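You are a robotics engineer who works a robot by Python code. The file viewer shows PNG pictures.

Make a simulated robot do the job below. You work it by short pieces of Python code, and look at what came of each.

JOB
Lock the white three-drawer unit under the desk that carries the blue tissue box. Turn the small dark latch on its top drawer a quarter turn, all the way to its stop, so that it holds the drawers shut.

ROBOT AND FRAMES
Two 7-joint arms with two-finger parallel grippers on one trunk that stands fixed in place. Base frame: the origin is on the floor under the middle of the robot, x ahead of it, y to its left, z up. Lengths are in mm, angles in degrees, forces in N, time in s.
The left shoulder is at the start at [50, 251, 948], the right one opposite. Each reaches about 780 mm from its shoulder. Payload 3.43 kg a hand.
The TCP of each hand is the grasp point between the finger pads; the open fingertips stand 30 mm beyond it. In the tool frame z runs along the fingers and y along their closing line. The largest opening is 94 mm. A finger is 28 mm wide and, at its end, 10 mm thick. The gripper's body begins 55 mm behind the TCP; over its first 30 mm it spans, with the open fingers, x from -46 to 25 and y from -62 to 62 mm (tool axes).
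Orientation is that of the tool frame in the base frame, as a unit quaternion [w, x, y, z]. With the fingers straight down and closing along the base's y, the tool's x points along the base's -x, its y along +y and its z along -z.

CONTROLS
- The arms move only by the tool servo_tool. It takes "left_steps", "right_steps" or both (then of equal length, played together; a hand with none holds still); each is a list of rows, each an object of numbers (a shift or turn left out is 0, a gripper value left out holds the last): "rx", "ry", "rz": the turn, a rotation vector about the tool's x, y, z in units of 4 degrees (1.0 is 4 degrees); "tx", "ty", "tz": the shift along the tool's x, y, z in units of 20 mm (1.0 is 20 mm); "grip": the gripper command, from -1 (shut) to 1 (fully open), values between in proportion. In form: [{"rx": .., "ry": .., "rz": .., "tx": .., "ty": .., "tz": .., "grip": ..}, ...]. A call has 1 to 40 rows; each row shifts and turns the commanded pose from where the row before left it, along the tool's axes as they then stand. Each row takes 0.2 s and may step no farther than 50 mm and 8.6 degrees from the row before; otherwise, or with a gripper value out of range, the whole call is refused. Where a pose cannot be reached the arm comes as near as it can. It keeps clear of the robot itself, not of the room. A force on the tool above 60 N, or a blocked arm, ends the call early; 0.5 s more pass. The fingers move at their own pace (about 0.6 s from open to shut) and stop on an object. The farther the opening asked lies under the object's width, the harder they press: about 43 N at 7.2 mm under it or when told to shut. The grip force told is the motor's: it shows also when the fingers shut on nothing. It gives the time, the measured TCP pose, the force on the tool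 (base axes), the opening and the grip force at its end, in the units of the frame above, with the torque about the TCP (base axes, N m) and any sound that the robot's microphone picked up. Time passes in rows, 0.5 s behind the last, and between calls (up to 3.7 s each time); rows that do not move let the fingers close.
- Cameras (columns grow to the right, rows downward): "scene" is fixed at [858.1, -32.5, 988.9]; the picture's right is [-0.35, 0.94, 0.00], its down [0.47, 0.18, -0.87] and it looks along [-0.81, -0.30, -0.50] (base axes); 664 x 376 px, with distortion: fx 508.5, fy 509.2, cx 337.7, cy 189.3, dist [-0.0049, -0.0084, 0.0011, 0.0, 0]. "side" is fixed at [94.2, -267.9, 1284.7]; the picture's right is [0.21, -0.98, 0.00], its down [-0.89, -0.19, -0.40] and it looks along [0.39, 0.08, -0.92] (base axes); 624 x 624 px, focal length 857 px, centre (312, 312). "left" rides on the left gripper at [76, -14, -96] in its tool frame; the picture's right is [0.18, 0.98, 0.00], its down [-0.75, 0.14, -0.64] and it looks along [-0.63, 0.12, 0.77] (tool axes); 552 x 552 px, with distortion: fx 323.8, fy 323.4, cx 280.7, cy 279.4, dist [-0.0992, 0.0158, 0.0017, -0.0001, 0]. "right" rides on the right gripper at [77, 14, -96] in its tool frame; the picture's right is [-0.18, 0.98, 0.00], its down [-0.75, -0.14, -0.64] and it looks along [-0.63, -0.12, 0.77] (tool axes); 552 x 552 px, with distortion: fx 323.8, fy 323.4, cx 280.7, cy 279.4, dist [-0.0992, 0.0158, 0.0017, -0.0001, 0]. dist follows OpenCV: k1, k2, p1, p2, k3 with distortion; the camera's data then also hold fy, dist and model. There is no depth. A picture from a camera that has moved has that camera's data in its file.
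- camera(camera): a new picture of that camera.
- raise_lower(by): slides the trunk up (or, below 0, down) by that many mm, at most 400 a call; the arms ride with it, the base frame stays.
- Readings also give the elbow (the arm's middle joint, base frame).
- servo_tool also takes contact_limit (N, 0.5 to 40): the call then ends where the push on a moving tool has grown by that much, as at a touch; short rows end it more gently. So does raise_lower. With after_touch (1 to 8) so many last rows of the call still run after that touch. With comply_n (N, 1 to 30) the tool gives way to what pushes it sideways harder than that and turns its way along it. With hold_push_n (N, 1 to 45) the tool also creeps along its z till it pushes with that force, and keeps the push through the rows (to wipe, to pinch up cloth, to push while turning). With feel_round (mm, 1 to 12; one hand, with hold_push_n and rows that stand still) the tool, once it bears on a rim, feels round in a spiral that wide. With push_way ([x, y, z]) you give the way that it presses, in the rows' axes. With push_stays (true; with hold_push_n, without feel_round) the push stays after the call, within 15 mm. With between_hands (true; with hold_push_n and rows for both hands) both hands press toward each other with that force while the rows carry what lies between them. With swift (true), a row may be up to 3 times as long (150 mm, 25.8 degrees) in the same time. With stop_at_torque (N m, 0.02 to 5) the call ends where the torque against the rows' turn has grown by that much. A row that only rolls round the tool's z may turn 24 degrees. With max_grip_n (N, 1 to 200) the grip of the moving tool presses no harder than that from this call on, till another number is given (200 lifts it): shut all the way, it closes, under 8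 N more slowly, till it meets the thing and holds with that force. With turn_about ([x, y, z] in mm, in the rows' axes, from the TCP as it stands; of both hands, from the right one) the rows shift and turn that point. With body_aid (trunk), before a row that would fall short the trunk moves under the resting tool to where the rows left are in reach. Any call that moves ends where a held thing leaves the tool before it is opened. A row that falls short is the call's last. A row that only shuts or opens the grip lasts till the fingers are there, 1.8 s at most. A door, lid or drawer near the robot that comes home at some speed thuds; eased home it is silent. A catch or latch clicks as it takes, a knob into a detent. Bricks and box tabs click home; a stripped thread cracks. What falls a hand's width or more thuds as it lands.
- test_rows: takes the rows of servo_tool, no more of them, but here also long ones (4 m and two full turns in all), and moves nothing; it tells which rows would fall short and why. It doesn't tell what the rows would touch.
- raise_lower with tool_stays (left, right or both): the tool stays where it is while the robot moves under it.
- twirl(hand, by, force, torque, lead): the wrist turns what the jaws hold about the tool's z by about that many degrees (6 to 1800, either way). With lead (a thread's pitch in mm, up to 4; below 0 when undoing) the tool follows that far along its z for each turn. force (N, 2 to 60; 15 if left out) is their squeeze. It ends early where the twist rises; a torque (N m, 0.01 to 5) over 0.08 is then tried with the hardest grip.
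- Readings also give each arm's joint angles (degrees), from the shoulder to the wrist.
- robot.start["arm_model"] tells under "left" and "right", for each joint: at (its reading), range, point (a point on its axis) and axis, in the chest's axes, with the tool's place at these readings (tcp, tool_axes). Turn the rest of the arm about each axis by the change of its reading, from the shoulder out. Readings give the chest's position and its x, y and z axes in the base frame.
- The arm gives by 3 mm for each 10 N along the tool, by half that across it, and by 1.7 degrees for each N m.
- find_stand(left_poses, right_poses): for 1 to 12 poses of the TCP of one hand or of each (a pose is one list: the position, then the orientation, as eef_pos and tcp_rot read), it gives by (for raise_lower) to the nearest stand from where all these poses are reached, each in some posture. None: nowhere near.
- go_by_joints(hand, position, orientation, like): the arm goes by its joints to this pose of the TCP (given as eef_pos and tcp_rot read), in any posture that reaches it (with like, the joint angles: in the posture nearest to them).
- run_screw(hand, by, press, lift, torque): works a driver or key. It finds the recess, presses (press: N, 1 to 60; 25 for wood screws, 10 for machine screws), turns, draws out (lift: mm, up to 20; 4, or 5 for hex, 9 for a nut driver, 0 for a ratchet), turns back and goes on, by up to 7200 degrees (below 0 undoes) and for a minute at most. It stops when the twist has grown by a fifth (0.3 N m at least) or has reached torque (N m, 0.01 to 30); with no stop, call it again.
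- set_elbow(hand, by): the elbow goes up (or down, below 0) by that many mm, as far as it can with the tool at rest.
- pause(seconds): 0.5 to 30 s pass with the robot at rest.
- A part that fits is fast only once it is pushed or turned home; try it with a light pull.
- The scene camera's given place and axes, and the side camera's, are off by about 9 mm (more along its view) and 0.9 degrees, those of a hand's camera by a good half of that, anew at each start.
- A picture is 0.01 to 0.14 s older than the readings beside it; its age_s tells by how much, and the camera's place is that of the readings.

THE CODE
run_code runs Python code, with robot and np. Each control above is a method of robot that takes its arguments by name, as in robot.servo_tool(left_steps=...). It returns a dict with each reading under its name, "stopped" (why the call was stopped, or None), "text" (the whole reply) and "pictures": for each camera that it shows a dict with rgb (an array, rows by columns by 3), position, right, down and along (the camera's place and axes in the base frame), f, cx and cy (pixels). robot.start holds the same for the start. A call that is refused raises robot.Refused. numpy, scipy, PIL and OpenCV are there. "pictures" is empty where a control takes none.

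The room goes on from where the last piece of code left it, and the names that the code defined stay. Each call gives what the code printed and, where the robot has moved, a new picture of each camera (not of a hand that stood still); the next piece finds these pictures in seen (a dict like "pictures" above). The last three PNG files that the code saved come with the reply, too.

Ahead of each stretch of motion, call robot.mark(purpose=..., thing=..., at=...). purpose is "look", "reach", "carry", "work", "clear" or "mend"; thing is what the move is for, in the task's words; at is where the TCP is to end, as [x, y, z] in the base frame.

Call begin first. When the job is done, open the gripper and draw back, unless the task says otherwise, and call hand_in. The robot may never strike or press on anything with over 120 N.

Request:
begin()

```text
The code runs in /workdir/runs/start0.
clock: 0.0
left_eef_pos: [335.1, -63.3, 775.4]
left_tcp_rot: [0.0, 0.0, 1.0, 0.001]
left_contact_force: [-0.7, 0.0, 0.0]
left_moment: [0.02, 0.0, 0.01]
left_finger_gap: 94.1
left_gripper_force: 0.0
left_joint angles: [92.7, -1.2, -89.5, 95.0, -87.2, 90.2, -83.8]
left_elbow: [346.4, 226.7, 962.7]
right_eef_pos: [315.6, -433.2, 772.9]
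right_tcp_rot: [0.001, 0.0, 1.0, 0.0]
right_contact_force: [0.0, 0.0, -1.2]
right_moment: [-0.02, 0.01, -0.02]
right_finger_gap: 93.8
right_gripper_force: 0.0
right_joint angles: [8.6, 107.5, -16.5, 121.2, 101.3, -74.9, 25.9]
right_elbow: [57.5, -535.9, 1036.1]
trunk travel left (down, up): [-163.0, 268.0]
chest position: [-0.4, 0.1, 947.4]
chest axes: [[1.0, 0.0004, 0.0], [-0.0004, 1.0, 0.0], [0.0, 0.0, 1.0]]
at 0 s; pictures: scene, right, left, side
```

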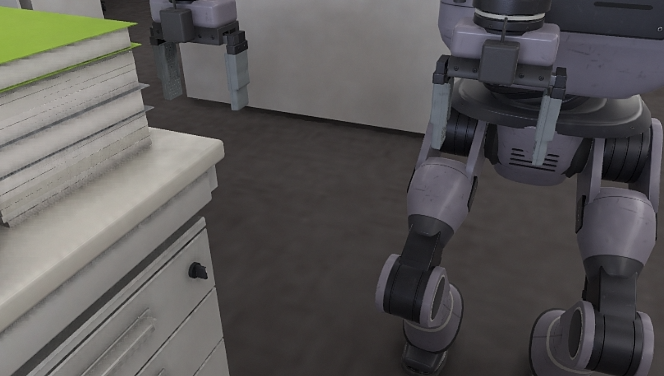

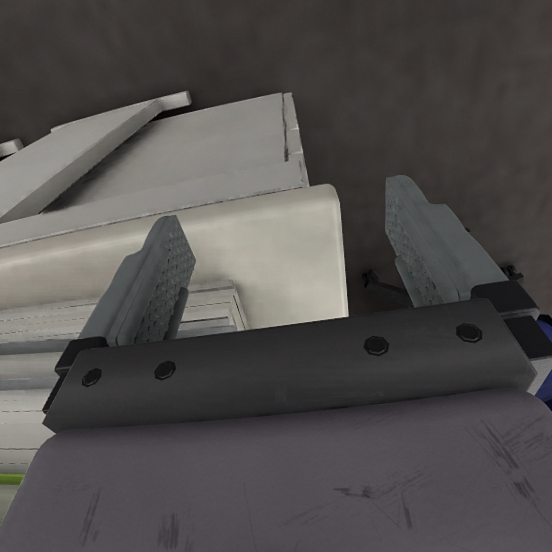

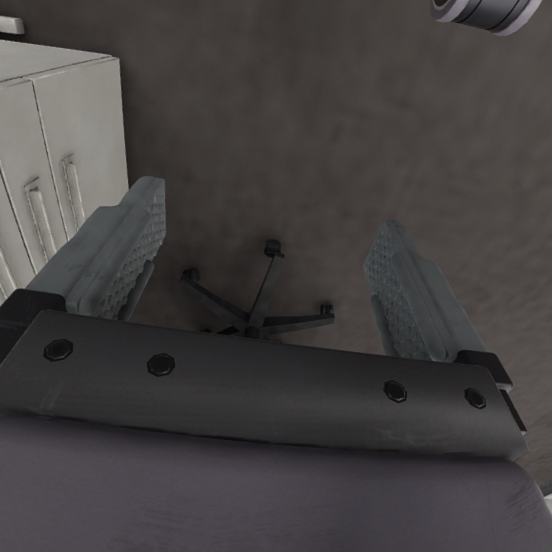

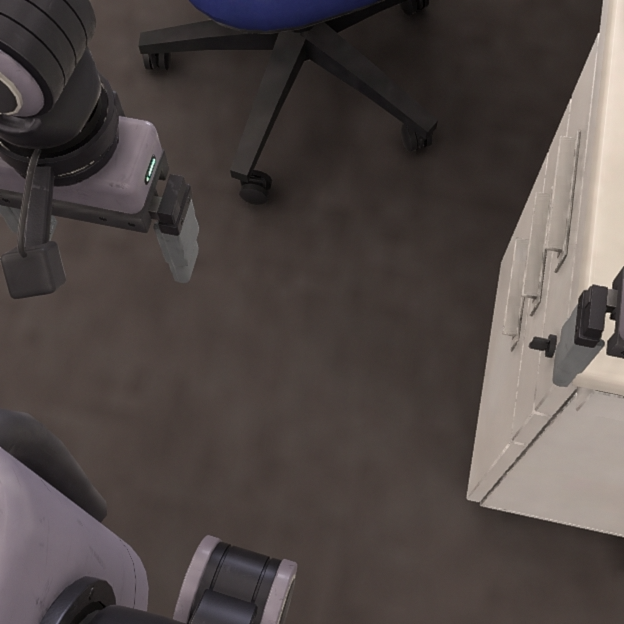

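```python
from PIL import Image
import cv2, json
S=robot.start
print(S.keys())
P=S['pictures']
for k,v in P.items():
    print(k,{a:(b if a!='rgb' else b.shape) for a,b in v.items()})
print(json.dumps(S['arm_model'],default=lambda o:np.asarray(o).tolist()))
def crop(p,box,s,name):
    im=Image.fromarray(np.asarray(p['rgb']).astype(np.uint8)).crop(box)
    im=im.resize((im.width*s,im.height*s),Image.BICUBIC); im.save(name)
crop(P['scene'],(160,230,240,310),10,'a.png')
crop(P['side'],(500,305,580,385),10,'b.png')
crop(P['side'],(400,0,624,560),2,'c.png')
```

```text
dict_keys(['stopped', 'text', 'clock', 'left_eef_pos', 'left_tcp_rot', 'left_contact_force', 'left_moment', 'left_finger_gap', 'left_gripper_force', 'left_joint angles', 'left_elbow', 'right_eef_pos', 'right_tcp_rot', 'right_contact_force', 'right_moment', 'right_finger_gap', 'right_gripper_force', 'right_joint angles', 'right_elbow', 'trunk travel left (down, up)', 'chest position', 'chest axes', 'pictures', 'arm_model'])
scene {'position': array([858.1, -32.5, 988.9]), 'right': array([-0.3509,  0.9364,  0.    ]), 'down': array([ 0.4676,  0.1752, -0.8664]), 'along': array([-0.8113, -0.304 , -0.4993]), 'f': 508.5, 'cx': 337.7, 'cy': 189.3, 'fy': 509.2, 'dist': array([-0.0049, -0.0084,  0.0011,  0.    ,  0.    ]), 'model': 'radial', 'age_s': 0.099, 'rgb': (376, 664, 3)}
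right {'position': array([ 239.6, -418.2,  868.9]), 'right': array([0.1838, 0.983 , 0.    ]), 'down': array([ 0.7529, -0.1407,  0.6429]), 'along': array([ 0.6319, -0.1181, -0.766 ]), 'f': 323.8, 'cx': 280.7, 'cy': 279.4, 'fy': 323.4, 'dist': array([-0.0992,  0.0158,  0.0017, -0.0001,  0.    ]), 'model': 'radial', 'age_s': 0.102, 'rgb': (552, 552, 3)}
left {'position': array([260. , -77.4, 872.3]), 'right': array([-1.851e-01,  9.827e-01,  2.000e-04]), 'down': array([0.7535, 0.1418, 0.6419]), 'along': array([ 0.6309,  0.119 , -0.7668]), 'f': 323.8, 'cx': 280.7, 'cy': 279.4, 'fy': 323.4, 'dist': array([-0.0992,  0.0158,  0.0017, -0.0001,  0.    ]), 'model': 'radial', 'age_s': 0.101, 'rgb': (552, 552, 3)}
side {'position': array([  94.2, -267.9, 1284.7]), 'right': array([ 0.2102, -0.9777,  0.    ]), 'down': array([-0.8945, -0.1923, -0.4035]), 'along': array([ 0.3945,  0.0848, -0.915 ]), 'f': 857.2, 'cx': 312.0, 'cy': 312.0, 'age_s': 0.109, 'rgb': (624, 624, 3)}
{"left": {"at": [92.74, -1.16, -89.47, 95.03, -87.22, 90.23, -83.77], "range": [[-66.0, 170.0], [-23.0, 147.0], [-147.0, 147.0], [2.0, 144.0], [-164.0, 164.0], [-115.0, 115.0], [-172.0, 172.0]], "point": [[50.0, 186.7, 0.0], [50.0, 251.1, 0.0], [139.2, 249.3, 4.3], [346.8, 225.1, 14.4], [356.7, 131.4, 15.7], [335.5, -63.3, 16.5], [335.5, -63.3, -38.5]], "axis": [[0.0, -1.0, 0.0], [-0.0478, 0.0, 0.9989], [-0.9987, 0.0202, -0.0478], [0.0476, -0.0092, -0.9988], [0.1082, 0.9941, -0.004], [0.9941, -0.1082, -0.0001], [0.0001, 0.0, 1.0]], "slides": [false, false, false, false, false, false, false], "tcp": [335.5, -63.3, -173.5], "tool_axes": [[-1.0, -0.0004, 0.0001], [-0.0004, 1.0, 0.0], [-0.0001, 0.0, -1.0]]}, "right": {"at": [8.6, 107.46, -16.49, 121.21, 101.3, -74.92, 25.87], "range": [[-66.0, 170.0], [-23.0, 147.0], [-147.0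, 147.0], [2.0, 144.0], [-164.0, 164.0], [-115.0, 115.0], [-172.0, 172.0]], "point": [[50.0, -186.7, 0.0], [50.0, -251.1, 0.0], [46.0, -336.3, 26.5], [56.4, -536.7, 85.8], [146.0, -515.1, 65.6], [316.1, -432.5, 14.7], [316.1, -432.5, -40.3]], "axis": [[0.0, -1.0, 0.0], [-0.9888, 0.0, -0.1495], [-0.0448, -0.9539, 0.2966], [0.1439, 0.2876, 0.9469], [0.8687, 0.4215, -0.2601], [0.4365, -0.8997, 0.0], [0.0001, 0.0001, -1.0]], "slides": [false, false, false, false, false, false, false], "tcp": [316.1, -432.5, -175.3], "tool_axes": [[-1.0, -0.0003, -0.0001], [-0.0003, 1.0, 0.0001], [0.0001, 0.0001, -1.0]]}}
at 0 s; pictures: a.png, b.png, c.png
```

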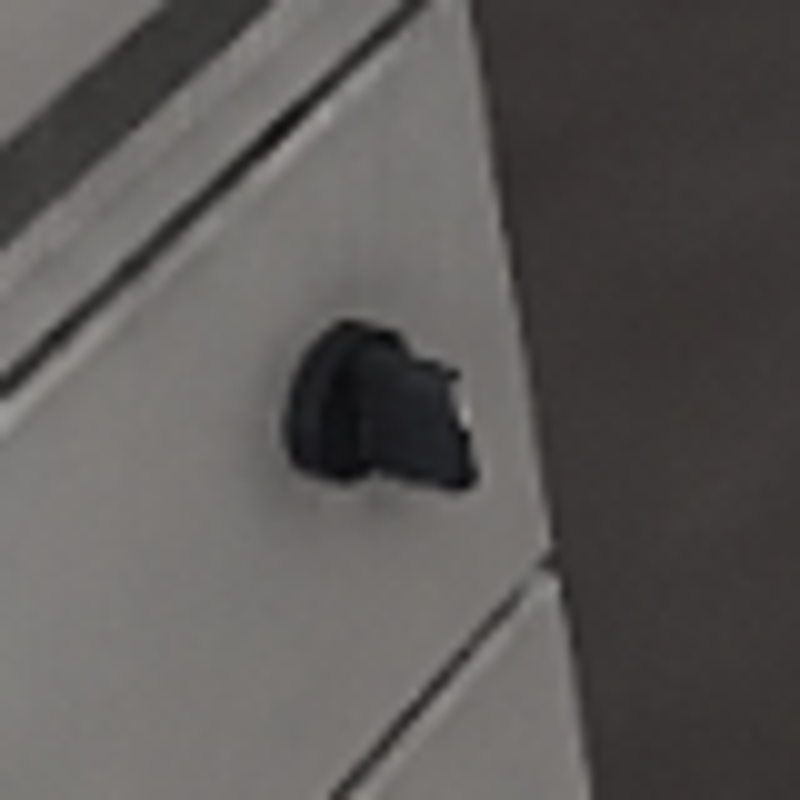

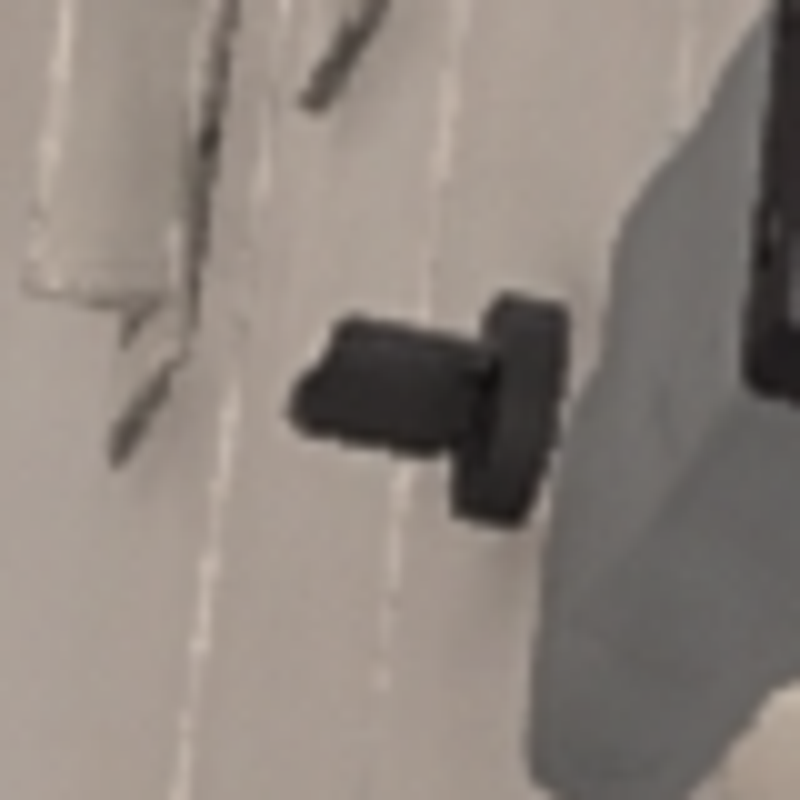

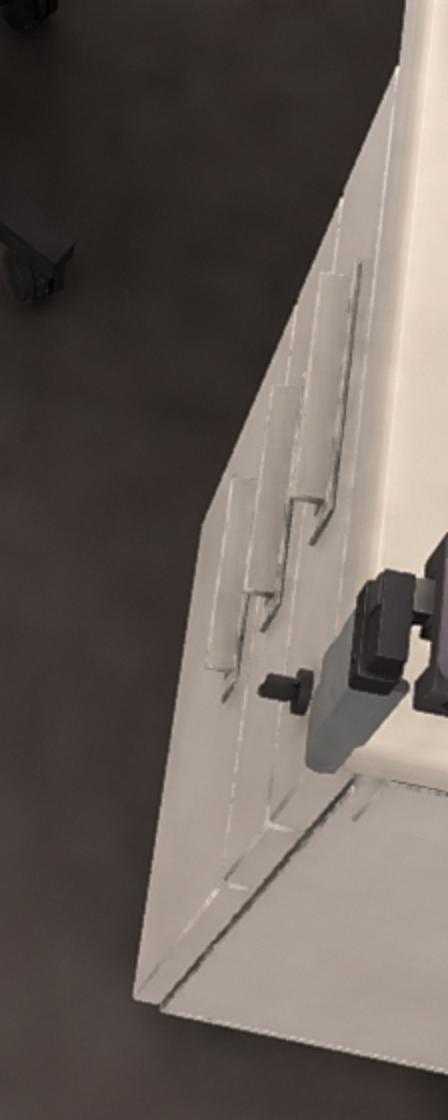

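```python
from scipy.spatial.transform import Rotation as Rot
def KD(p):
    K=np.array([[p['f'],0,p['cx']],[0,p.get('fy',p['f']),p['cy']],[0,0,1.]])
    return K,np.asarray(p.get('dist',np.zeros(5)),float)
def ray(p,uv):
    K,D=KD(p)
    x,y=cv2.undistortPoints(np.array([[uv]],float),K,D).ravel()
    d=np.asarray(p['right'])*x+np.asarray(p['down'])*y+np.asarray(p['along'])
    return np.asarray(p['position'],float),d/np.linalg.norm(d)
def proj(p,X):
    K,D=KD(p)
    X=np.atleast_2d(np.asarray(X,float))-p['position']
    c=np.stack([X@p['right'],X@p['down'],X@p['along']],1)
    return cv2.projectPoints(c,np.zeros(3),np.zeros(3),K,D)[0].reshape(-1,2)
def tri(*obs):
    A=np.zeros((3,3));b=np.zeros(3);R=[]
    for p,uv in obs:
        o,d=ray(p,uv);M=np.eye(3)-np.outer(d,d);A+=M;b+=M@o;R.append((M,o))
    X=np.linalg.solve(A,b)
    return X.round(1),[round(np.linalg.norm(M@(X-o)),1) for M,o in R]
def onz(p,uv,z):
    o,d=ray(p,uv);return (o+d*(z-o[2])/d[2]).round(1)
def onplane(p,uv,q,n):
    o,d=ray(p,uv);return (o+d*((np.asarray(q)-o)@n)/(d@n)).round(1)
sc,sd,L,Rr=P['scene'],P['side'],P['left'],P['right']
print('wing top outer',tri((sc,(205.3,266.5)),(sd,(533.5,339))))
print('wing bot outer',tri((sc,(207,278.3)),(sd,(529,346))))
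print('base centre',tri((sc,(194.5,270)),(sd,(551,345.5))))
print('floor corners',onz(sd,(467,497),0),onz(sd,(501,263),0),onz(sd,(480,505),0),onz(sd,(623,535),0))
print('left floor corner',onz(L,(120,58),0), tri((L,(120,58)),(sd,(467,497))),tri((Rr,(291,93)),(sd,(467,497))))
print('drawer1/2 gap corner',tri((sc,(215,286)),(sd,(534,411))))
print('drawer2/3 gap corner',tri((sc,(223,338)),(sd,(512,441)),(L,(33,80))))
for z in (550,600,650,700):
    print(z,onz(sd,(599,33),z),onz(sd,(603,0),z),onz(sd,(588,280),z),onz(sc,(222,143),z),onz(sc,(0,300),z),onz(Rr,(336,188),z))
crop(P['scene'],(0,100,260,376),4,'a.png')
crop(P['left'],(0,0,200,330),3,'b.png')
crop(P['right'],(150,60,400,340),4,'c.png')
```

```text
wing top outer (array([ 417.9, -395.8,  561. ]), [np.float64(8.4), np.float64(8.4)])
wing bot outer (array([ 418.8, -395.8,  541.4]), [np.float64(8.7), np.float64(8.7)])
base centre (array([ 419.2, -413.9,  551. ]), [np.float64(8.6), np.float64(8.6)])
floor corners [ 401.2 -439.     0. ] [ 802.8 -440.4    0. ] [ 393.5 -459.6    0. ] [ 394.  -670.9   -0. ]
left floor corner [ 380.5 -437.4    0. ] (array([ 386.6, -432.6,   21.8]), [np.float64(9.6), np.float64(9.6)]) (array([ 355.6, -417.2,  176.8]), [np.float64(3.7), np.float64(3.7)])
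drawer1/2 gap corner (array([ 376.6, -417.7,  487.2]), [np.float64(8.8), np.float64(8.8)])
drawer2/3 gap corner (array([ 374.9, -418.1,  374.4]), [np.float64(7.2), np.float64(12.3), np.float64(5.5)])
550 [ 803.  -436.6  550. ] [ 851.2 -437.3  550. ] [ 498.8 -449.8  550. ] [  50.1 -589.1  550. ] [ 554.7 -600.4  550. ] [ 390.  -387.3  550. ]
600 [ 754.7 -425.1  600. ] [ 799.7 -425.8  600. ] [ 471.2 -437.4  600. ] [ 142.1 -525.7  600. ] [ 589.3 -535.7  600. ] [ 366.5 -392.1  600. ]
650 [ 706.5 -413.6  650. ] [ 748.2 -414.2  650. ] [ 443.7 -425.   650. ] [ 234.2 -462.2  650. ] [ 623.8 -471.   650. ] [ 342.9 -397.   650. ]
700 [ 658.3 -402.2  700. ] [ 696.6 -402.7  700. ] [ 416.2 -412.7  700. ] [ 326.2 -398.8  700. ] [ 658.4 -406.3  700. ] [ 319.3 -401.8  700. ]
at 0 s; pictures: a.png, b.png, c.png
```

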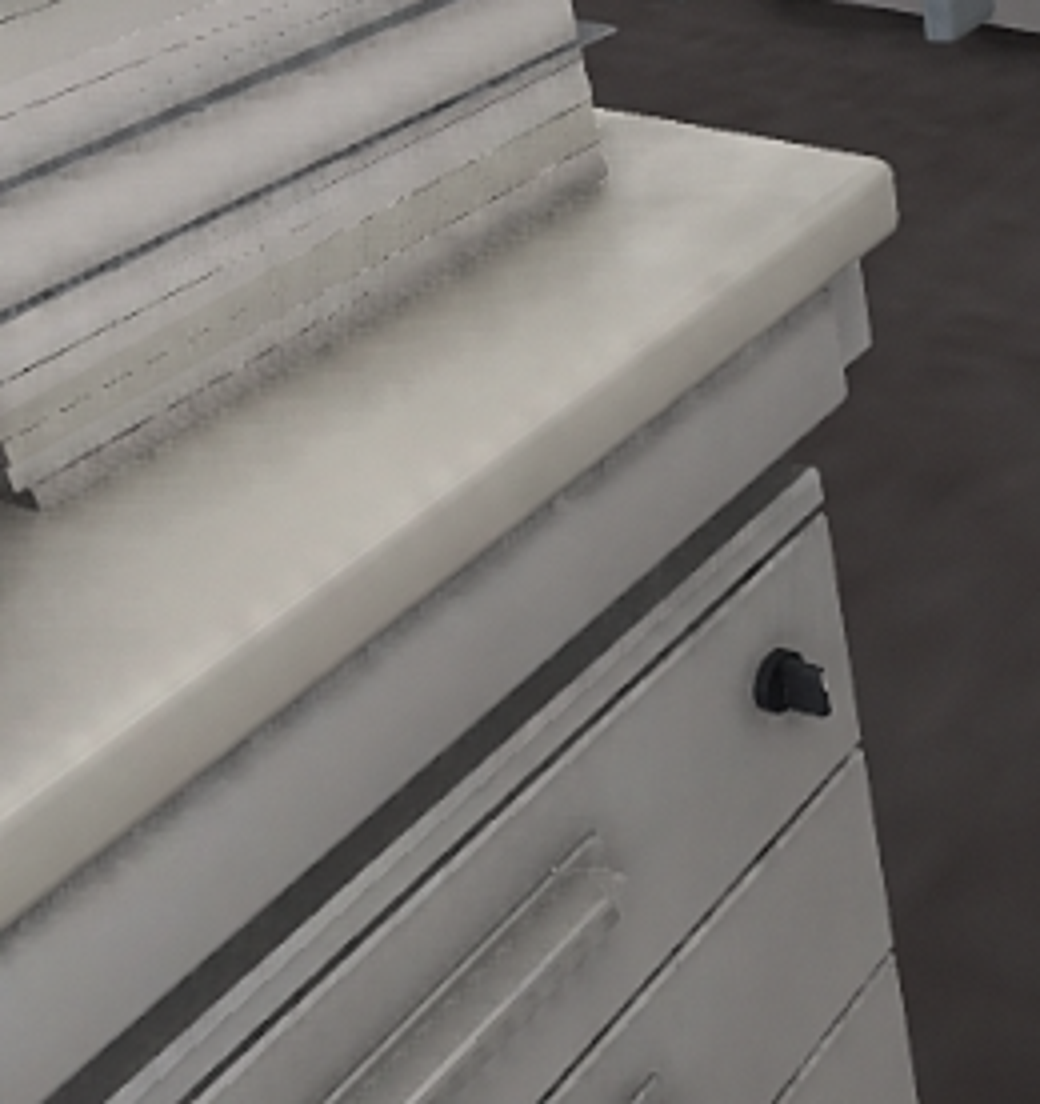

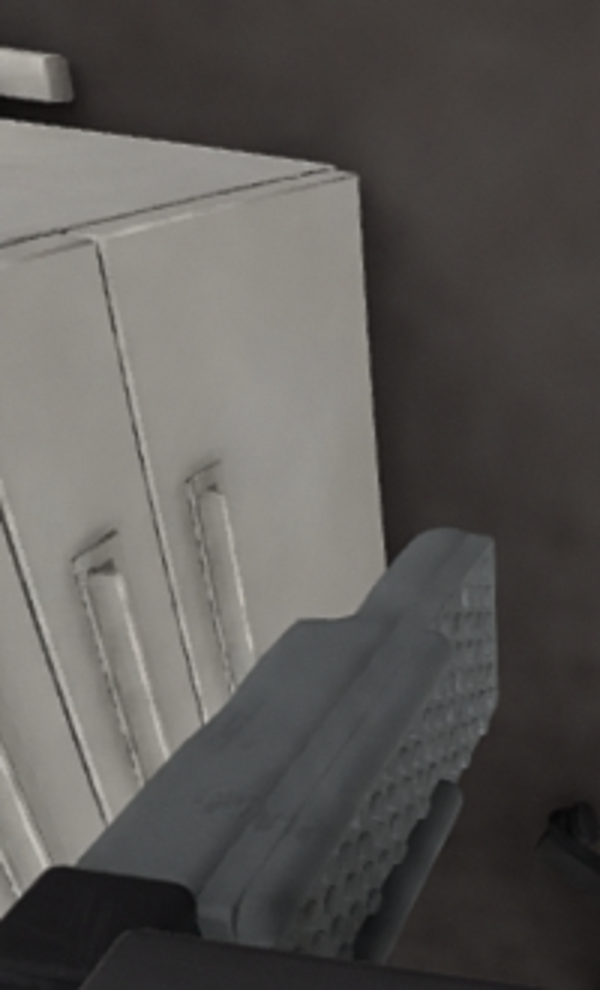

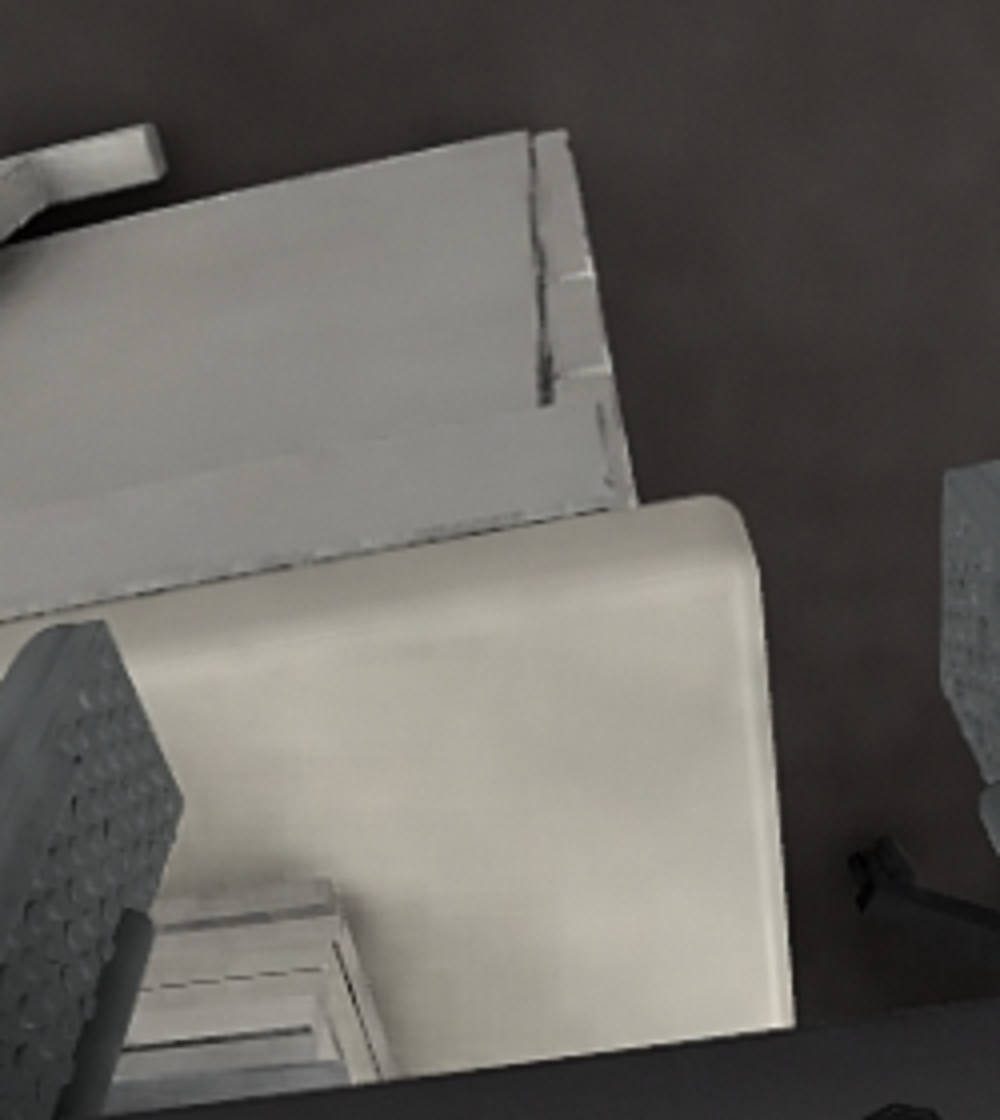

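```python
from scipy.spatial.transform import Slerp
from scipy.interpolate import CubicSpline
def q2R(q): return Rot.from_quat([q[1],q[2],q[3],q[0]])
def R2q(R):
    q=R.as_quat(); return [float(q[3]),float(q[0]),float(q[1]),float(q[2])]
def mkrows(p0,R0,poses,grips=None):
    rows=[];p=np.array(p0,float);R=R0
    for i,(p1,R1) in enumerate(poses):
        t=R.inv().apply(np.array(p1)-p)/20; r=np.degrees((R.inv()*R1).as_rotvec())/4
        row=dict(tx=float(t[0]),ty=float(t[1]),tz=float(t[2]),rx=float(r[0]),ry=float(r[1]),rz=float(r[2]))
        if grips is not None and grips[i] is not None: row['grip']=float(grips[i])
        rows.append(row);p=np.array(p1,float);R=R1
    return rows
AM=S['arm_model']['right']
def fk(q,chest=np.array([-0.4,0.1,947.4])):
    R=Rot.identity();t=np.zeros(3);pts=[]
    for i in range(7):
        a=np.array(AM['axis'][i]);pt=np.array(AM['point'][i])
        pts.append(R.apply(pt)+t+chest)
        Ri=Rot.from_rotvec(a/np.linalg.norm(a)*np.radians(q[i]-AM['at'][i]))
        t=R.apply(pt-Ri.apply(pt))+t;R=R*Ri
    return R.apply(AM['tcp'])+t+chest,R*Rot.from_matrix(np.array(AM['tool_axes']).T),np.array(pts)
from scipy.optimize import least_squares
lo,hi=np.array(AM['range']).T
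def ik(p,R,q0,w=0.02):
    def f(q):
        a,b,_=fk(q);return np.r_[a-p,np.degrees((b.inv()*R).as_rotvec())*3,w*(q-q0)]
    r=least_squares(f,np.clip(q0,lo+.1,hi-.1),bounds=(lo,hi));return r.x,np.linalg.norm(r.fun[:6])
RA=Rot.from_matrix(np.array([[0,0,1],[-1,0,0],[0,-1,0]],float).T)
p0=np.array(S['right_eef_pos']);R0=q2R(S['right_tcp_rot'])
pre=np.array([419,-335,551.])
def bez(Pts,s):
    Pts=[np.array(a,float) for a in Pts]
    while len(Pts)>1: Pts=[a*(1-s)+b*s for a,b in zip(Pts,Pts[1:])]
    return Pts[0]
N=24
sl=Slerp([0,1],Rot.concatenate([R0,RA]))
u=np.arange(1,N+1)/N; s=0.5*u+0.5*(3*u**2-2*u**3)
poses=[(bez([p0,[315,-300,775],[370,-310,600],pre],a),sl(a**1.15)) for a in s]
q=np.array(S['right_joint angles'])
for p,R in poses:
    q,e=ik(p,R,q);pts=fk(q)[2]
    tips=[p+R.apply([0,y,30]) for y in(-57,57)]
    print(p.round(),q.round(),round(e,1),'el',pts[3].round(),'wr',pts[5].round(),'tip',tips[0].round())
for ang in (0,45,95,-45,-95):
    qq,e=ik(np.array([419,-385,551.]),RA*Rot.from_euler('z',ang,degrees=True),q);print(ang,qq.round(),e)
rows=mkrows(p0,R0,poses)
print(robot.test_rows(right_steps=rows+[dict(tz=2.4),dict(rz=23)])['text'])
print(robot.test_rows(right_steps=rows+[dict(tz=2.4),dict(rz=-23)])['text'])
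```

```text
[ 316. -424.  773.] [  4. 107. -11. 122. 100. -77.  28.] 0.0 el [  63. -537. 1031.] wr [ 318. -421.  963.] tip [ 316. -482.  744.]
[ 316. -414.  772.] [ -4. 108.  -4. 123. 101. -77.  29.] 0.0 el [  76. -534. 1038.] wr [ 323. -406.  962.] tip [ 317. -472.  744.]
[ 317. -403.  770.] [-12. 112.   3. 124. 102. -75.  31.] 0.0 el [  94. -526. 1054.] wr [ 329. -389.  959.] tip [ 319. -461.  744.]
[ 318. -391.  766.] [-20. 117.   8. 124. 103. -74.  32.] 0.0 el [ 115. -515. 1070.] wr [ 336. -370.  954.] tip [ 321. -451.  743.]
[ 319. -380.  762.] [-27. 122.  13. 124. 104. -72.  33.] 0.0 el [ 139. -501. 1084.] wr [ 345. -350.  947.] tip [ 324. -440.  740.]
[ 322. -369.  755.] [-33. 128.  16. 123. 105. -72.  34.] 0.0 el [ 166. -484. 1093.] wr [ 354. -329.  938.] tip [ 328. -430.  736.]
[ 325. -358.  746.] [-38. 133.  19. 122. 106. -71.  34.] 0.0 el [ 194. -464. 1098.] wr [ 364. -308.  925.] tip [ 334. -420.  730.]
[ 328. -349.  736.] [-44. 138.  22. 120. 107. -72.  34.] 0.0 el [ 221. -443. 1098.] wr [ 374. -287.  910.] tip [ 340. -411.  722.]
[ 332. -341.  724.] [-49. 144.  24. 117. 108. -73.  33.] 0.0 el [ 247. -420. 1093.] wr [ 384. -266.  891.] tip [ 347. -403.  713.]
[ 337. -334.  711.] [-56. 147.  28. 114. 106. -77.  33.] 0.0 el [ 270. -405. 1076.] wr [ 394. -246.  869.] tip [ 355. -396.  703.]
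[ 343. -329.  696.] [-65. 147.  35. 110. 102. -84.  33.] 0.0 el [ 288. -404. 1042.] wr [ 403. -227.  845.] tip [ 364. -390.  691.]
[ 349. -325.  681.] [-66. 147.  35. 110. 100. -85.  30.] 18.0 el [ 290. -403. 1036.] wr [ 401. -227.  837.] tip [ 373. -384.  678.]
[ 355. -322.  665.] [-66. 147.  34. 111.  97. -83.  27.] 39.2 el [ 290. -404. 1036.] wr [ 396. -230.  832.] tip [ 383. -380.  665.]
[ 362. -320.  650.] [-66. 147.  32. 111.  95. -82.  23.] 59.9 el [ 290. -404. 1036.] wr [ 392. -233.  827.] tip [ 394. -376.  651.]
[ 369. -320.  634.] [-66. 147.  31. 112.  92. -81.  20.] 79.8 el [ 290. -404. 1036.] wr [ 388. -237.  822.] tip [ 404. -373.  637.]
[ 375. -320.  620.] [-66. 147.  30. 112.  89. -80.  16.] 98.5 el [ 290. -405. 1035.] wr [ 384. -241.  817.] tip [ 415. -371.  623.]
[ 382. -321.  606.] [-66. 147.  28. 113.  85. -79.  12.] 115.9 el [ 289. -405. 1035.] wr [ 380. -245.  812.] tip [ 425. -369.  610.]
[ 389. -323.  594.] [-66. 147.  27. 114.  82. -78.   8.] 131.7 el [ 289. -405. 1035.] wr [ 375. -248.  808.] tip [ 435. -368.  598.]
[ 395. -325.  583.] [-66. 147.  26. 114.  78. -77.   5.] 145.7 el [ 289. -406. 1034.] wr [ 371. -252.  804.] tip [ 444. -367.  587.]
[ 401. -327.  574.] [-66. 147.  25. 115.  75. -77.   1.] 157.8 el [ 289. -406. 1034.] wr [ 367. -255.  801.] tip [ 452. -366.  577.]
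[ 407. -329.  566.] [-66. 147.  24. 115.  71. -76.  -3.] 168.0 el [ 289. -406. 1034.] wr [ 363. -258.  798.] tip [ 460. -366.  568.]
[ 411. -331.  560.] [-66. 147.  23. 116.  68. -76.  -6.] 176.4 el [ 289. -407. 1034.] wr [ 360. -261.  795.] tip [ 466. -365.  561.]
[ 416. -333.  555.] [-66. 147.  22. 116.  65. -76.  -9.] 183.0 el [ 289. -407. 1034.] wr [ 357. -263.  793.] tip [ 472. -365.  555.]
[ 419. -335.  551.] [-66. 147.  21. 116.  63. -76. -11.] 188.1 el [ 289. -407. 1034.] wr [ 354. -265.  791.] tip [ 476. -365.  551.]
0 [-66. 147.  16. 114.  61. -74. -12.] 172.6471433570927
45 [-66. 147.  16. 114.  61. -74.  33.] 172.65300252074215
95 [-66. 147.  16. 114.  61. -74.  83.] 172.65119977639324
-45 [-66. 147.  16. 114.  61. -74. -57.] 172.63763838591845
-95 [ -66.  147.   16.  114.   61.  -74. -107.] 172.62955454001272
every row is in reach
every row is in reach
at 0 s; pictures: scene, side
```

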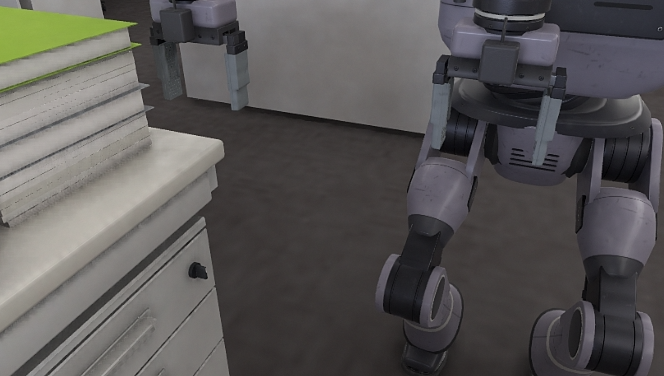

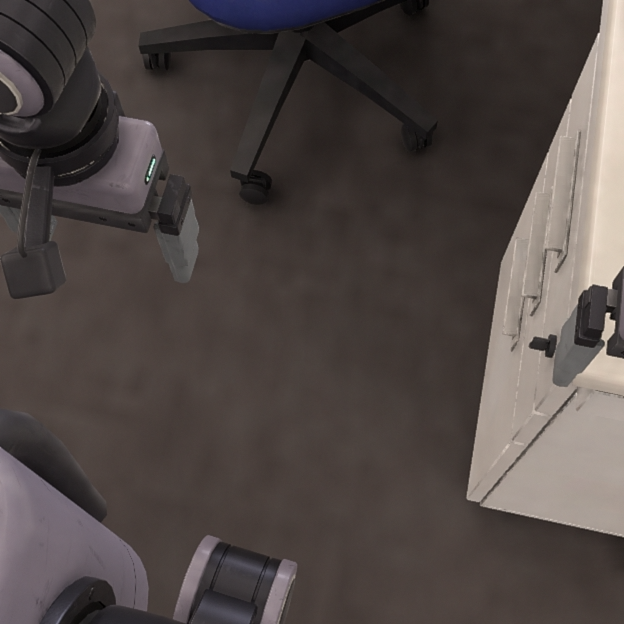

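```python
N=20
u=np.arange(1,N+1)/N; s=0.5*u+0.5*(3*u**2-2*u**3)
poses=[(bez([p0,[312,-285,780],[370,-305,600],pre],a),sl(a**1.15)) for a in s]
g=lambda mm: mm/47-1
grips=[g(max(36,94-12*(i+1))) for i in range(N)]
rows=mkrows(p0,R0,poses,grips)
print(max(np.linalg.norm([r['rx'],r['ry'],r['rz']])*4 for r in rows))
for p,R in poses[4:14]: print((p+R.apply([0,-28,30])).round(),(p+R.apply([0,-62,-55])).round(),(p+R.apply([77,14,-96])).round(),(p+R.apply([0,0,-190])).round())
t=robot.test_rows(right_steps=rows)['text'];print(t)
if 'every row is in reach' in t:
    robot.mark(purpose='reach',thing='small dark latch on the top drawer',at=pre.tolist())
    r=robot.servo_tool(right_steps=rows);print(r['text'])
```

```text
7.8673659317669475
[ 321. -396.  733.] [ 343. -411.  820.] [ 260. -342.  863.] [ 353. -323.  940.]
[ 325. -384.  724.] [ 353. -392.  811.] [ 268. -326.  855.] [ 364. -297.  924.]
[ 331. -374.  714.] [ 364. -374.  799.] [ 278. -311.  844.] [ 377. -271.  905.]
[ 338. -366.  701.] [ 377. -358.  783.] [ 290. -297.  830.] [ 389. -246.  880.]
[ 346. -360.  686.] [ 390. -343.  765.] [ 302. -285.  813.] [ 400. -223.  852.]
[ 355. -356.  670.] [ 403. -329.  743.] [ 315. -274.  795.] [ 410. -202.  821.]
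[ 365. -353.  654.] [ 416. -317.  720.] [ 328. -265.  774.] [ 419. -184.  787.]
[ 375. -352.  637.] [ 429. -307.  696.] [ 341. -258.  753.] [ 425. -169.  752.]
[ 386. -353.  621.] [ 440. -299.  672.] [ 353. -252.  732.] [ 429. -158.  717.]
[ 397. -354.  605.] [ 450. -292.  648.] [ 364. -247.  711.] [ 432. -149.  684.]
right hand would fall short: row 10, 11, 12, 13, 14, 15, 16, 17, 18, 19, 20 (row 10: joint 1, 2 at its end (1 is at the shoulder); short by 16.0 mm and 6.0 degrees; another posture of the arm reaches the last pose; with body_aid the robot looks for a place from which the rows are in reach)
at 0 s; pictures: scene, side
```

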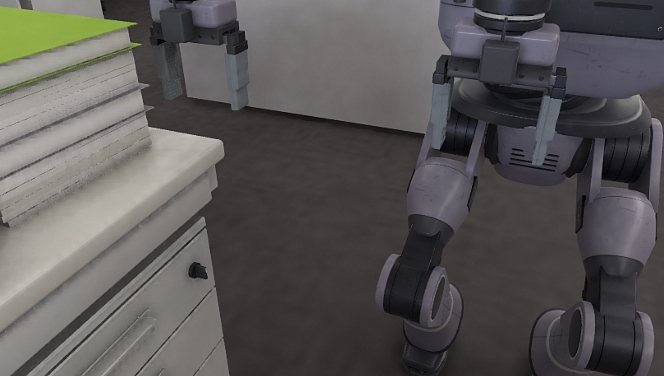

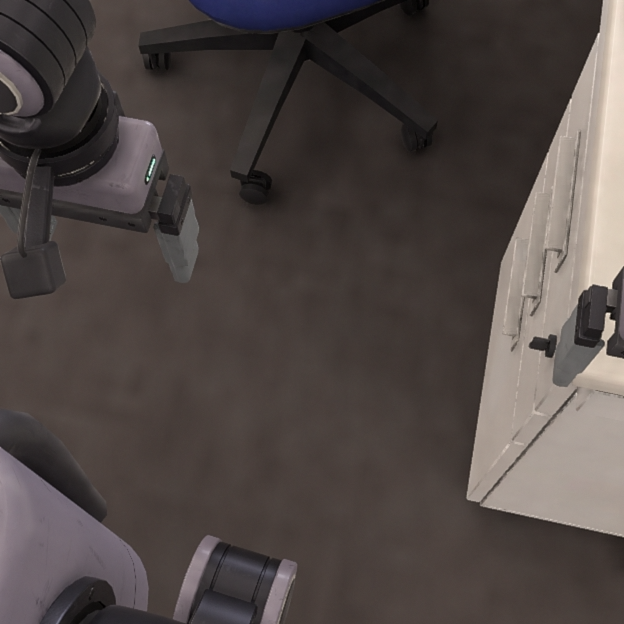

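```python
rng=np.random.default_rng(0)
sols=[]
for i in range(40):
    qq,e=ik(np.array([419,-385,551.]),RA,rng.uniform(lo,hi),w=0.005)
    if e<1: sols.append(qq)
for qq in sorted(sols,key=lambda a:a[2]): print(qq.round(),fk(qq)[2][3].round())
def mk(c1,c2,ex,N=20):
    u=np.arange(1,N+1)/N; s=0.5*u+0.5*(3*u**2-2*u**3)
    return [(bez([p0,c1,c2,pre],a),sl(a**ex)) for a in s]
for c1,c2,ex,N in [([315,-300,775],[370,-310,600],1.15,24),([315,-300,775],[370,-310,600],1.6,22),([340,-300,775],[400,-320,570],1.6,22),([340,-300,775],[400,-320,560],2,24),([300,-320,740],[360,-310,560],1.5,22),([300,-320,740],[360,-310,560],2,24)]:
    poses=mk(c1,c2,ex,N);rows=mkrows(p0,R0,poses)
    q=np.array(S['right_joint angles']);Q=[];E=0
    for p,R in poses:
        q,e=ik(p,R,q);Q.append(q);E=max(E,e)
    Q=np.array(Q)
    print(c1,c2,ex,round(E,1),Q[:,0].min().round(),Q[:,1].max().round(),Q[-1].round(),robot.test_rows(right_steps=rows)['text'][:100])
```

```text
[  60.   13. -132.   52. -134.  115.  156.] [ 296. -304.  788.]
[  60.   13. -132.   52. -134.  115.  156.] [ 296. -304.  788.]
[  60.   13. -132.   52.   46. -115.  -24.] [ 296. -304.  788.]
[ 26.  13. -48.  52. 134. 115. 118.] [ 191. -304.  690.]
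[ 26.  13. -48.  52. 134. 115. 118.] [ 191. -304.  690.]
[  26.   13.  -48.   52.  -46. -115.  -62.] [ 191. -304.  690.]
[  26.   13.  -48.   52.  -46. -115.  -62.] [ 191. -304.  690.]
[  26.   13.  -46.   52.  -48. -115.  -62.] [ 189. -302.  689.]
[  20.    5.  -26.   52.  -69. -106.  -68.] [ 169. -269.  675.]
[ 19.   1. -16.  52. 101. 102. 111.] [ 163. -251.  671.]
[ 18.  -4.  -5.  52.  89.  96. 111.] [ 158. -227.  671.]
[ 18.  -5.  -3.  52.  88.  96. 111.] [ 158. -224.  671.]
[ 17.  -6.  -0.  52. -95. -94. -69.] [ 158. -218.  671.]
[  19.  -16.   22.   52. -117.  -84.  -66.] [ 163. -174.  683.]
[ 20. -18.  25.  52.  61.  83. 114.] [ 164. -169.  685.]
[  23.  -22.   36.   52. -130.  -79.  -63.] [ 172. -151.  694.]
[  24.  -23.   39.   52. -133.  -78.  -62.] [ 175. -146.  698.]
[ 24. -23.  39.  52.  47.  78. 118.] [ 175. -146.  698.]
[ 24. -23.  39.  52.  47.  78. 118.] [ 175. -146.  698.]
[ 62. -23. 141.  52. 133. -78. -24.] [ 290. -146.  804.]
[ 62. -23. 141.  52. 133. -78. -24.] [ 290. -146.  804.]
[ 64. -21. 147.  52. 127. -80. -22.] [ 296. -156.  809.]
[ 64. -21. 147.  52. 127. -80. -22.] [ 296. -156.  809.]
[ 64. -21. 147.  52. 127. -80. -22.] [ 296. -156.  809.]
[ 64. -21. 147.  52. 127. -80. -22.] [ 296. -156.  809.]
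[315, -300, 775] [370, -310, 600] 1.15 188.1 -66.0 147.0 [-66. 147.  21. 116.  63. -76. -11.] every row is in reach
[315, -300, 775] [370, -310, 600] 1.6 188.1 -66.0 147.0 [-66. 147.  21. 116.  63. -76. -11.] every row is in reach
[340, -300, 775] [400, -320, 570] 1.6 188.1 -66.0 147.0 [-66. 147.  21. 116.  63. -76. -11.] every row is in reach
[340, -300, 775] [400, -320, 560] 2 188.1 -66.0 147.0 [-66. 147.  21. 116.  63. -76. -11.] every row is in reach
[300, -320, 740] [360, -310, 560] 1.5 188.1 -66.0 147.0 [-66. 147.  21. 116.  63. -76. -11.] every row is in reach
[300, -320, 740] [360, -310, 560] 2 188.1 -66.0 147.0 [-66. 147.  21. 116.  63. -76. -11.] every row is in reach
at 0 s; pictures: scene, side
```

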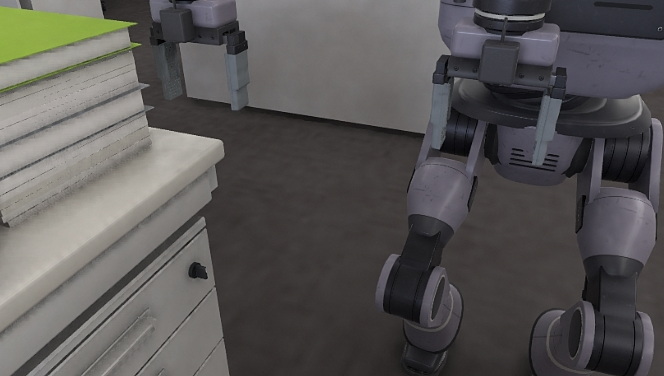

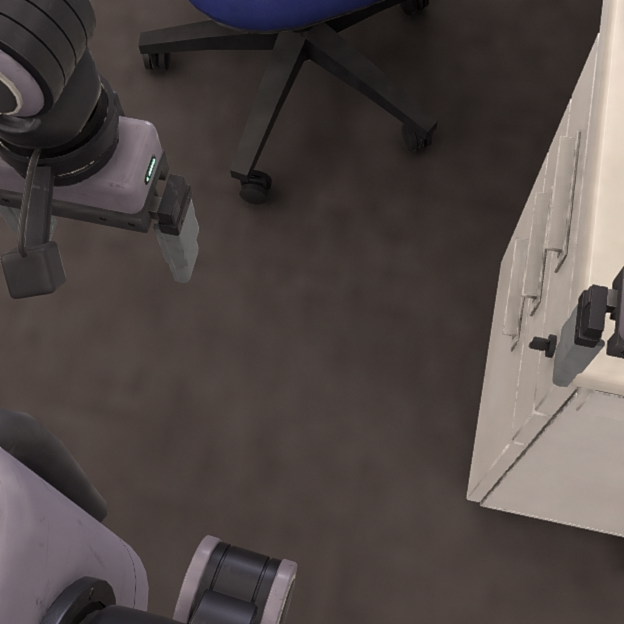

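```python
import itertools
def boxd(X,lo_,hi_): return np.linalg.norm(np.maximum(0,np.maximum(np.array(lo_)-X,X-np.array(hi_))),axis=1).min()
def handpts(gap):
    f=[[x,y,z] for x in(-14,14) for y in(-gap/2-14,gap/2+14) for z in(30,0,-30,-55)]
    b=[[x,y,z] for x in(-46,0,35) for y in(-65,0,65) for z in(-55,-85,-120)]
    w=[[45*np.cos(a),45*np.sin(a),z] for a in np.arange(0,6.28,.5) for z in(-140,-190,-235)]
    c=[[x,y,z] for x in(60,100) for y in(-10,38) for z in(-85,-125)]
    return np.array(f+b+w+c,float)
def clear(poses):
    d1=d2=1e9
    for i,(p,R) in enumerate(poses):
        X=p+R.apply(handpts(94 if i<4 else 50))
        if i>0: d1=min(d1,boxd(X,[315,-1000,610],[1500,-395,705]),boxd(X,[360,-1000,700],[700,-435,850]))
        d2=min(d2,boxd(X,[235,-130,745],[385,0,1020]))
    return round(d1),round(d2)
for c1,c2,ex,N in [([300,-290,760],[360,-300,560],1.6,22),([305,-280,765],[360,-300,560],1.6,22),([305,-270,765],[360,-290,560],1.6,22),([305,-280,765],[360,-300,560],1.3,22),([305,-280,765],[360,-300,560],1.9,23),([315,-280,775],[380,-300,570],1.6,22)]:
    poses=mk(c1,c2,ex,N);rows=mkrows(p0,R0,poses)
    print(c1,c2,ex,clear(poses),round(max(np.linalg.norm([r['rx'],r['ry'],r['rz']])*4 for r in rows),1),robot.test_rows(right_steps=rows+[dict(tz=2.4),dict(rz=24),dict(rz=-48)])['text'][:100])
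```

```text
[300, -290, 760] [360, -300, 560] 1.6 (0, 14) 8.2 every row is in reach
[305, -280, 765] [360, -300, 560] 1.6 (0, 15) 8.2 every row is in reach
[305, -270, 765] [360, -290, 560] 1.6 (0, 13) 8.2 every row is in reach
[305, -280, 765] [360, -300, 560] 1.3 (0, 7) 7.5 every row is in reach
[305, -280, 765] [360, -300, 560] 1.9 (0, 21) 8.6 every row is in reach
[315, -280, 775] [380, -300, 570] 1.6 (0, 26) 8.2 every row is in reach
at 0 s; pictures: scene, side
```

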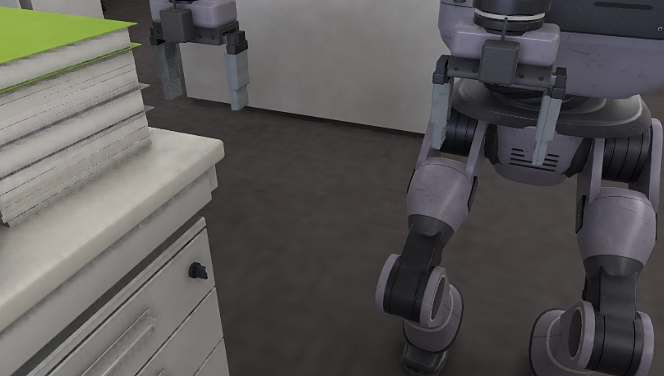

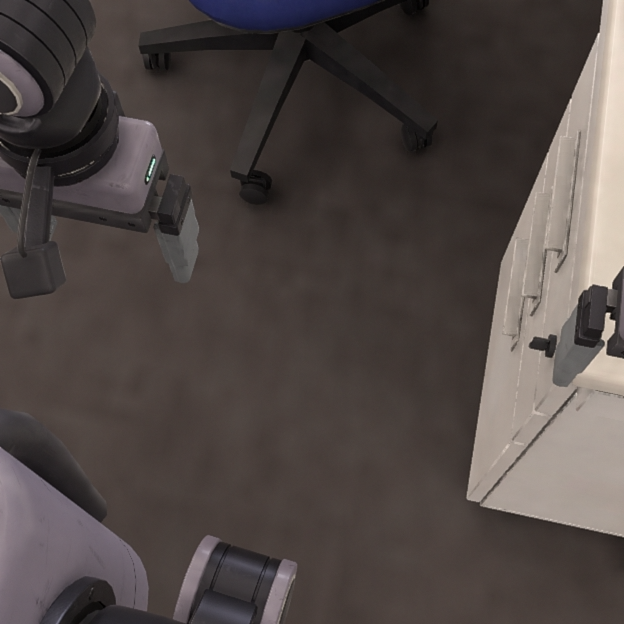

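```python
print('book corner',onz(Rr,(233,281),700),onz(sc,(151,145),700),tri((Rr,(233,281)),(sc,(151,145))))
print('book top corner',onplane(sc,(137,23),[0,-430,0],np.array([0,1.,0])))
poses=mk([315,-280,778],[385,-305,565],1.7,22)
for i,(p,R) in enumerate(poses):
    X=p+R.apply(handpts(94 if i<5 else 50))
    print(p.round(),round(boxd(X,[315,-1000,610],[1500,-395,705])),round(boxd(X,[375,-1000,700],[700,-425,830])),round(boxd(X,[235,-130,745],[385,0,1020])))
rows=mkrows(p0,R0,poses)
print(round(max(np.linalg.norm([r['rx'],r['ry'],r['rz']])*4 for r in rows),1),robot.test_rows(right_steps=rows)['text'])
```

```text
book corner [ 374.3 -476.6  700. ] [ 365.  -484.9  700. ] (array([ 372.4, -476.6,  703.8]), [np.float64(1.4), np.float64(1.4)])
book top corner [ 409.7 -430.   872. ]
[ 316. -422.  773.] 38 13 226
[ 316. -409.  772.] 37 12 212
[ 317. -395.  769.] 35 9 196
[ 319. -381.  764.] 31 5 179
[ 321. -367.  757.] 25 0 161
[ 325. -354.  747.] 15 16 143
[ 329. -343.  735.] 11 32 126
[ 334. -333.  721.] 16 44 109
[ 340. -325.  705.] 22 53 92
[ 347. -319.  687.] 27 61 71
[ 354. -315.  669.] 29 67 52
[ 362. -313.  651.] 31 76 39
[ 370. -312.  633.] 31 85 32
[ 377. -313.  616.] 31 94 30
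[ 384. -315.  600.] 31 105 34
[ 391. -317.  587.] 33 118 45
[ 398. -320.  575.] 38 128 65
[ 404. -324.  566.] 42 134 88
[ 409. -327.  560.] 46 139 109
[ 413. -330.  555.] 50 143 115
[ 416. -333.  552.] 52 146 120
[ 419. -335.  551.] 54 148 123
8.5 every row is in reach
at 0 s; pictures: scene, side
```

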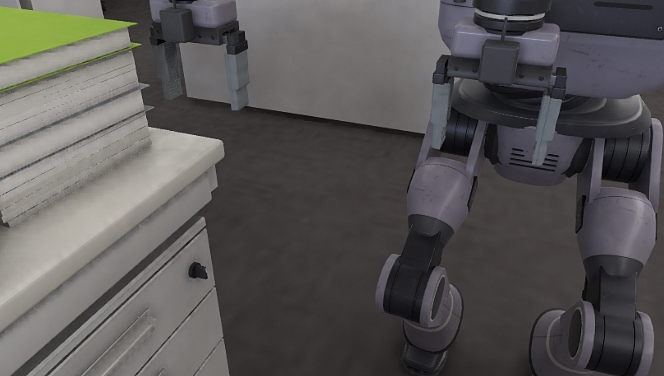

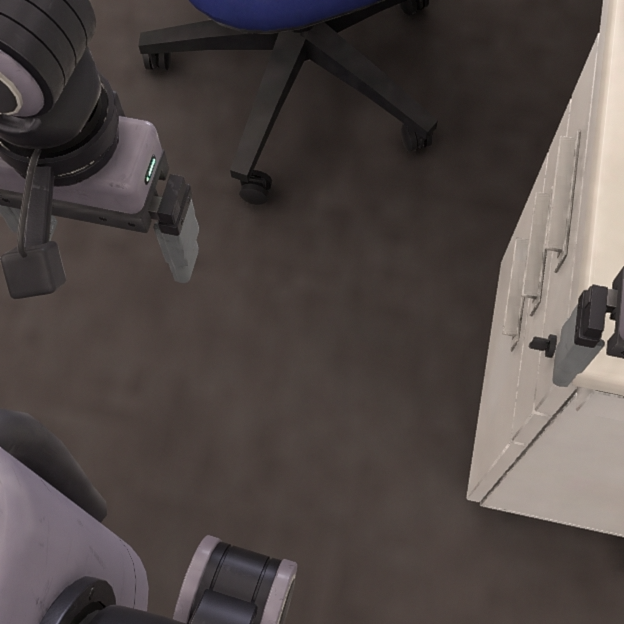

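```python
N=22
poses=mk([310,-268,790],[385,-308,562],1.7,N)
cl=[]
for i,(p,R) in enumerate(poses):
    X=p+R.apply(handpts(94 if i<5 else 50))
    cl.append((boxd(X,[315,-1000,610],[1500,-395,705]),boxd(X,[365,-1000,700],[700,-460,860]),boxd(X,[235,-130,745],[385,0,1020])))
print(np.min(cl,0))
grips=[g(36)]*N
rows=mkrows(p0,R0,poses,grips)
t=robot.test_rows(right_steps=rows)['text'];print(t)
if 'every row is in reach' in t and np.min(cl,0)[0]>12:
    robot.mark(purpose='reach',thing='small dark latch on the top drawer',at=pre.tolist())
    r=robot.servo_tool(right_steps=rows);print(r['text'])
```

```text
[17.70426899  2.37124484 28.53822592]
every row is in reach
clock: 7.1
left_eef_pos: [335.1, -63.3, 775.4]
left_tcp_rot: [0.0, 0.0, 1.0, 0.001]
left_contact_force: [-0.6, -0.3, 0.2]
left_moment: [-0.01, 0.0, -0.01]
left_finger_gap: 94.1
left_gripper_force: 0.2
left_joint angles: [92.7, -1.1, -89.5, 95.1, -87.3, 90.2, -83.7]
left_elbow: [346.4, 226.7, 962.7]
right_eef_pos: [419.1, -334.5, 550.1]
right_tcp_rot: [0.502, 0.5, -0.501, 0.497]
right_contact_force: [-0.5, 0.4, 0.0]
right_moment: [-0.04, 0.03, 0.04]
right_finger_gap: 36.0
right_gripper_force: 0.0
right_joint angles: [60.9, 3.1, -141.2, 46.7, 59.1, -114.7, -22.4]
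right_elbow: [305.2, -254.6, 791.2]
right joints allow a turn about the tool's z of: [190.0, -150.0]
trunk travel left (down, up): [-163.0, 268.0]
chest position: [-0.4, 0.1, 947.9]
chest axes: [[1.0, 0.0, 0.0], [0.0, 1.0, 0.0], [0.0, 0.0, 1.0]]
at 7 s; pictures: scene, right, side
```

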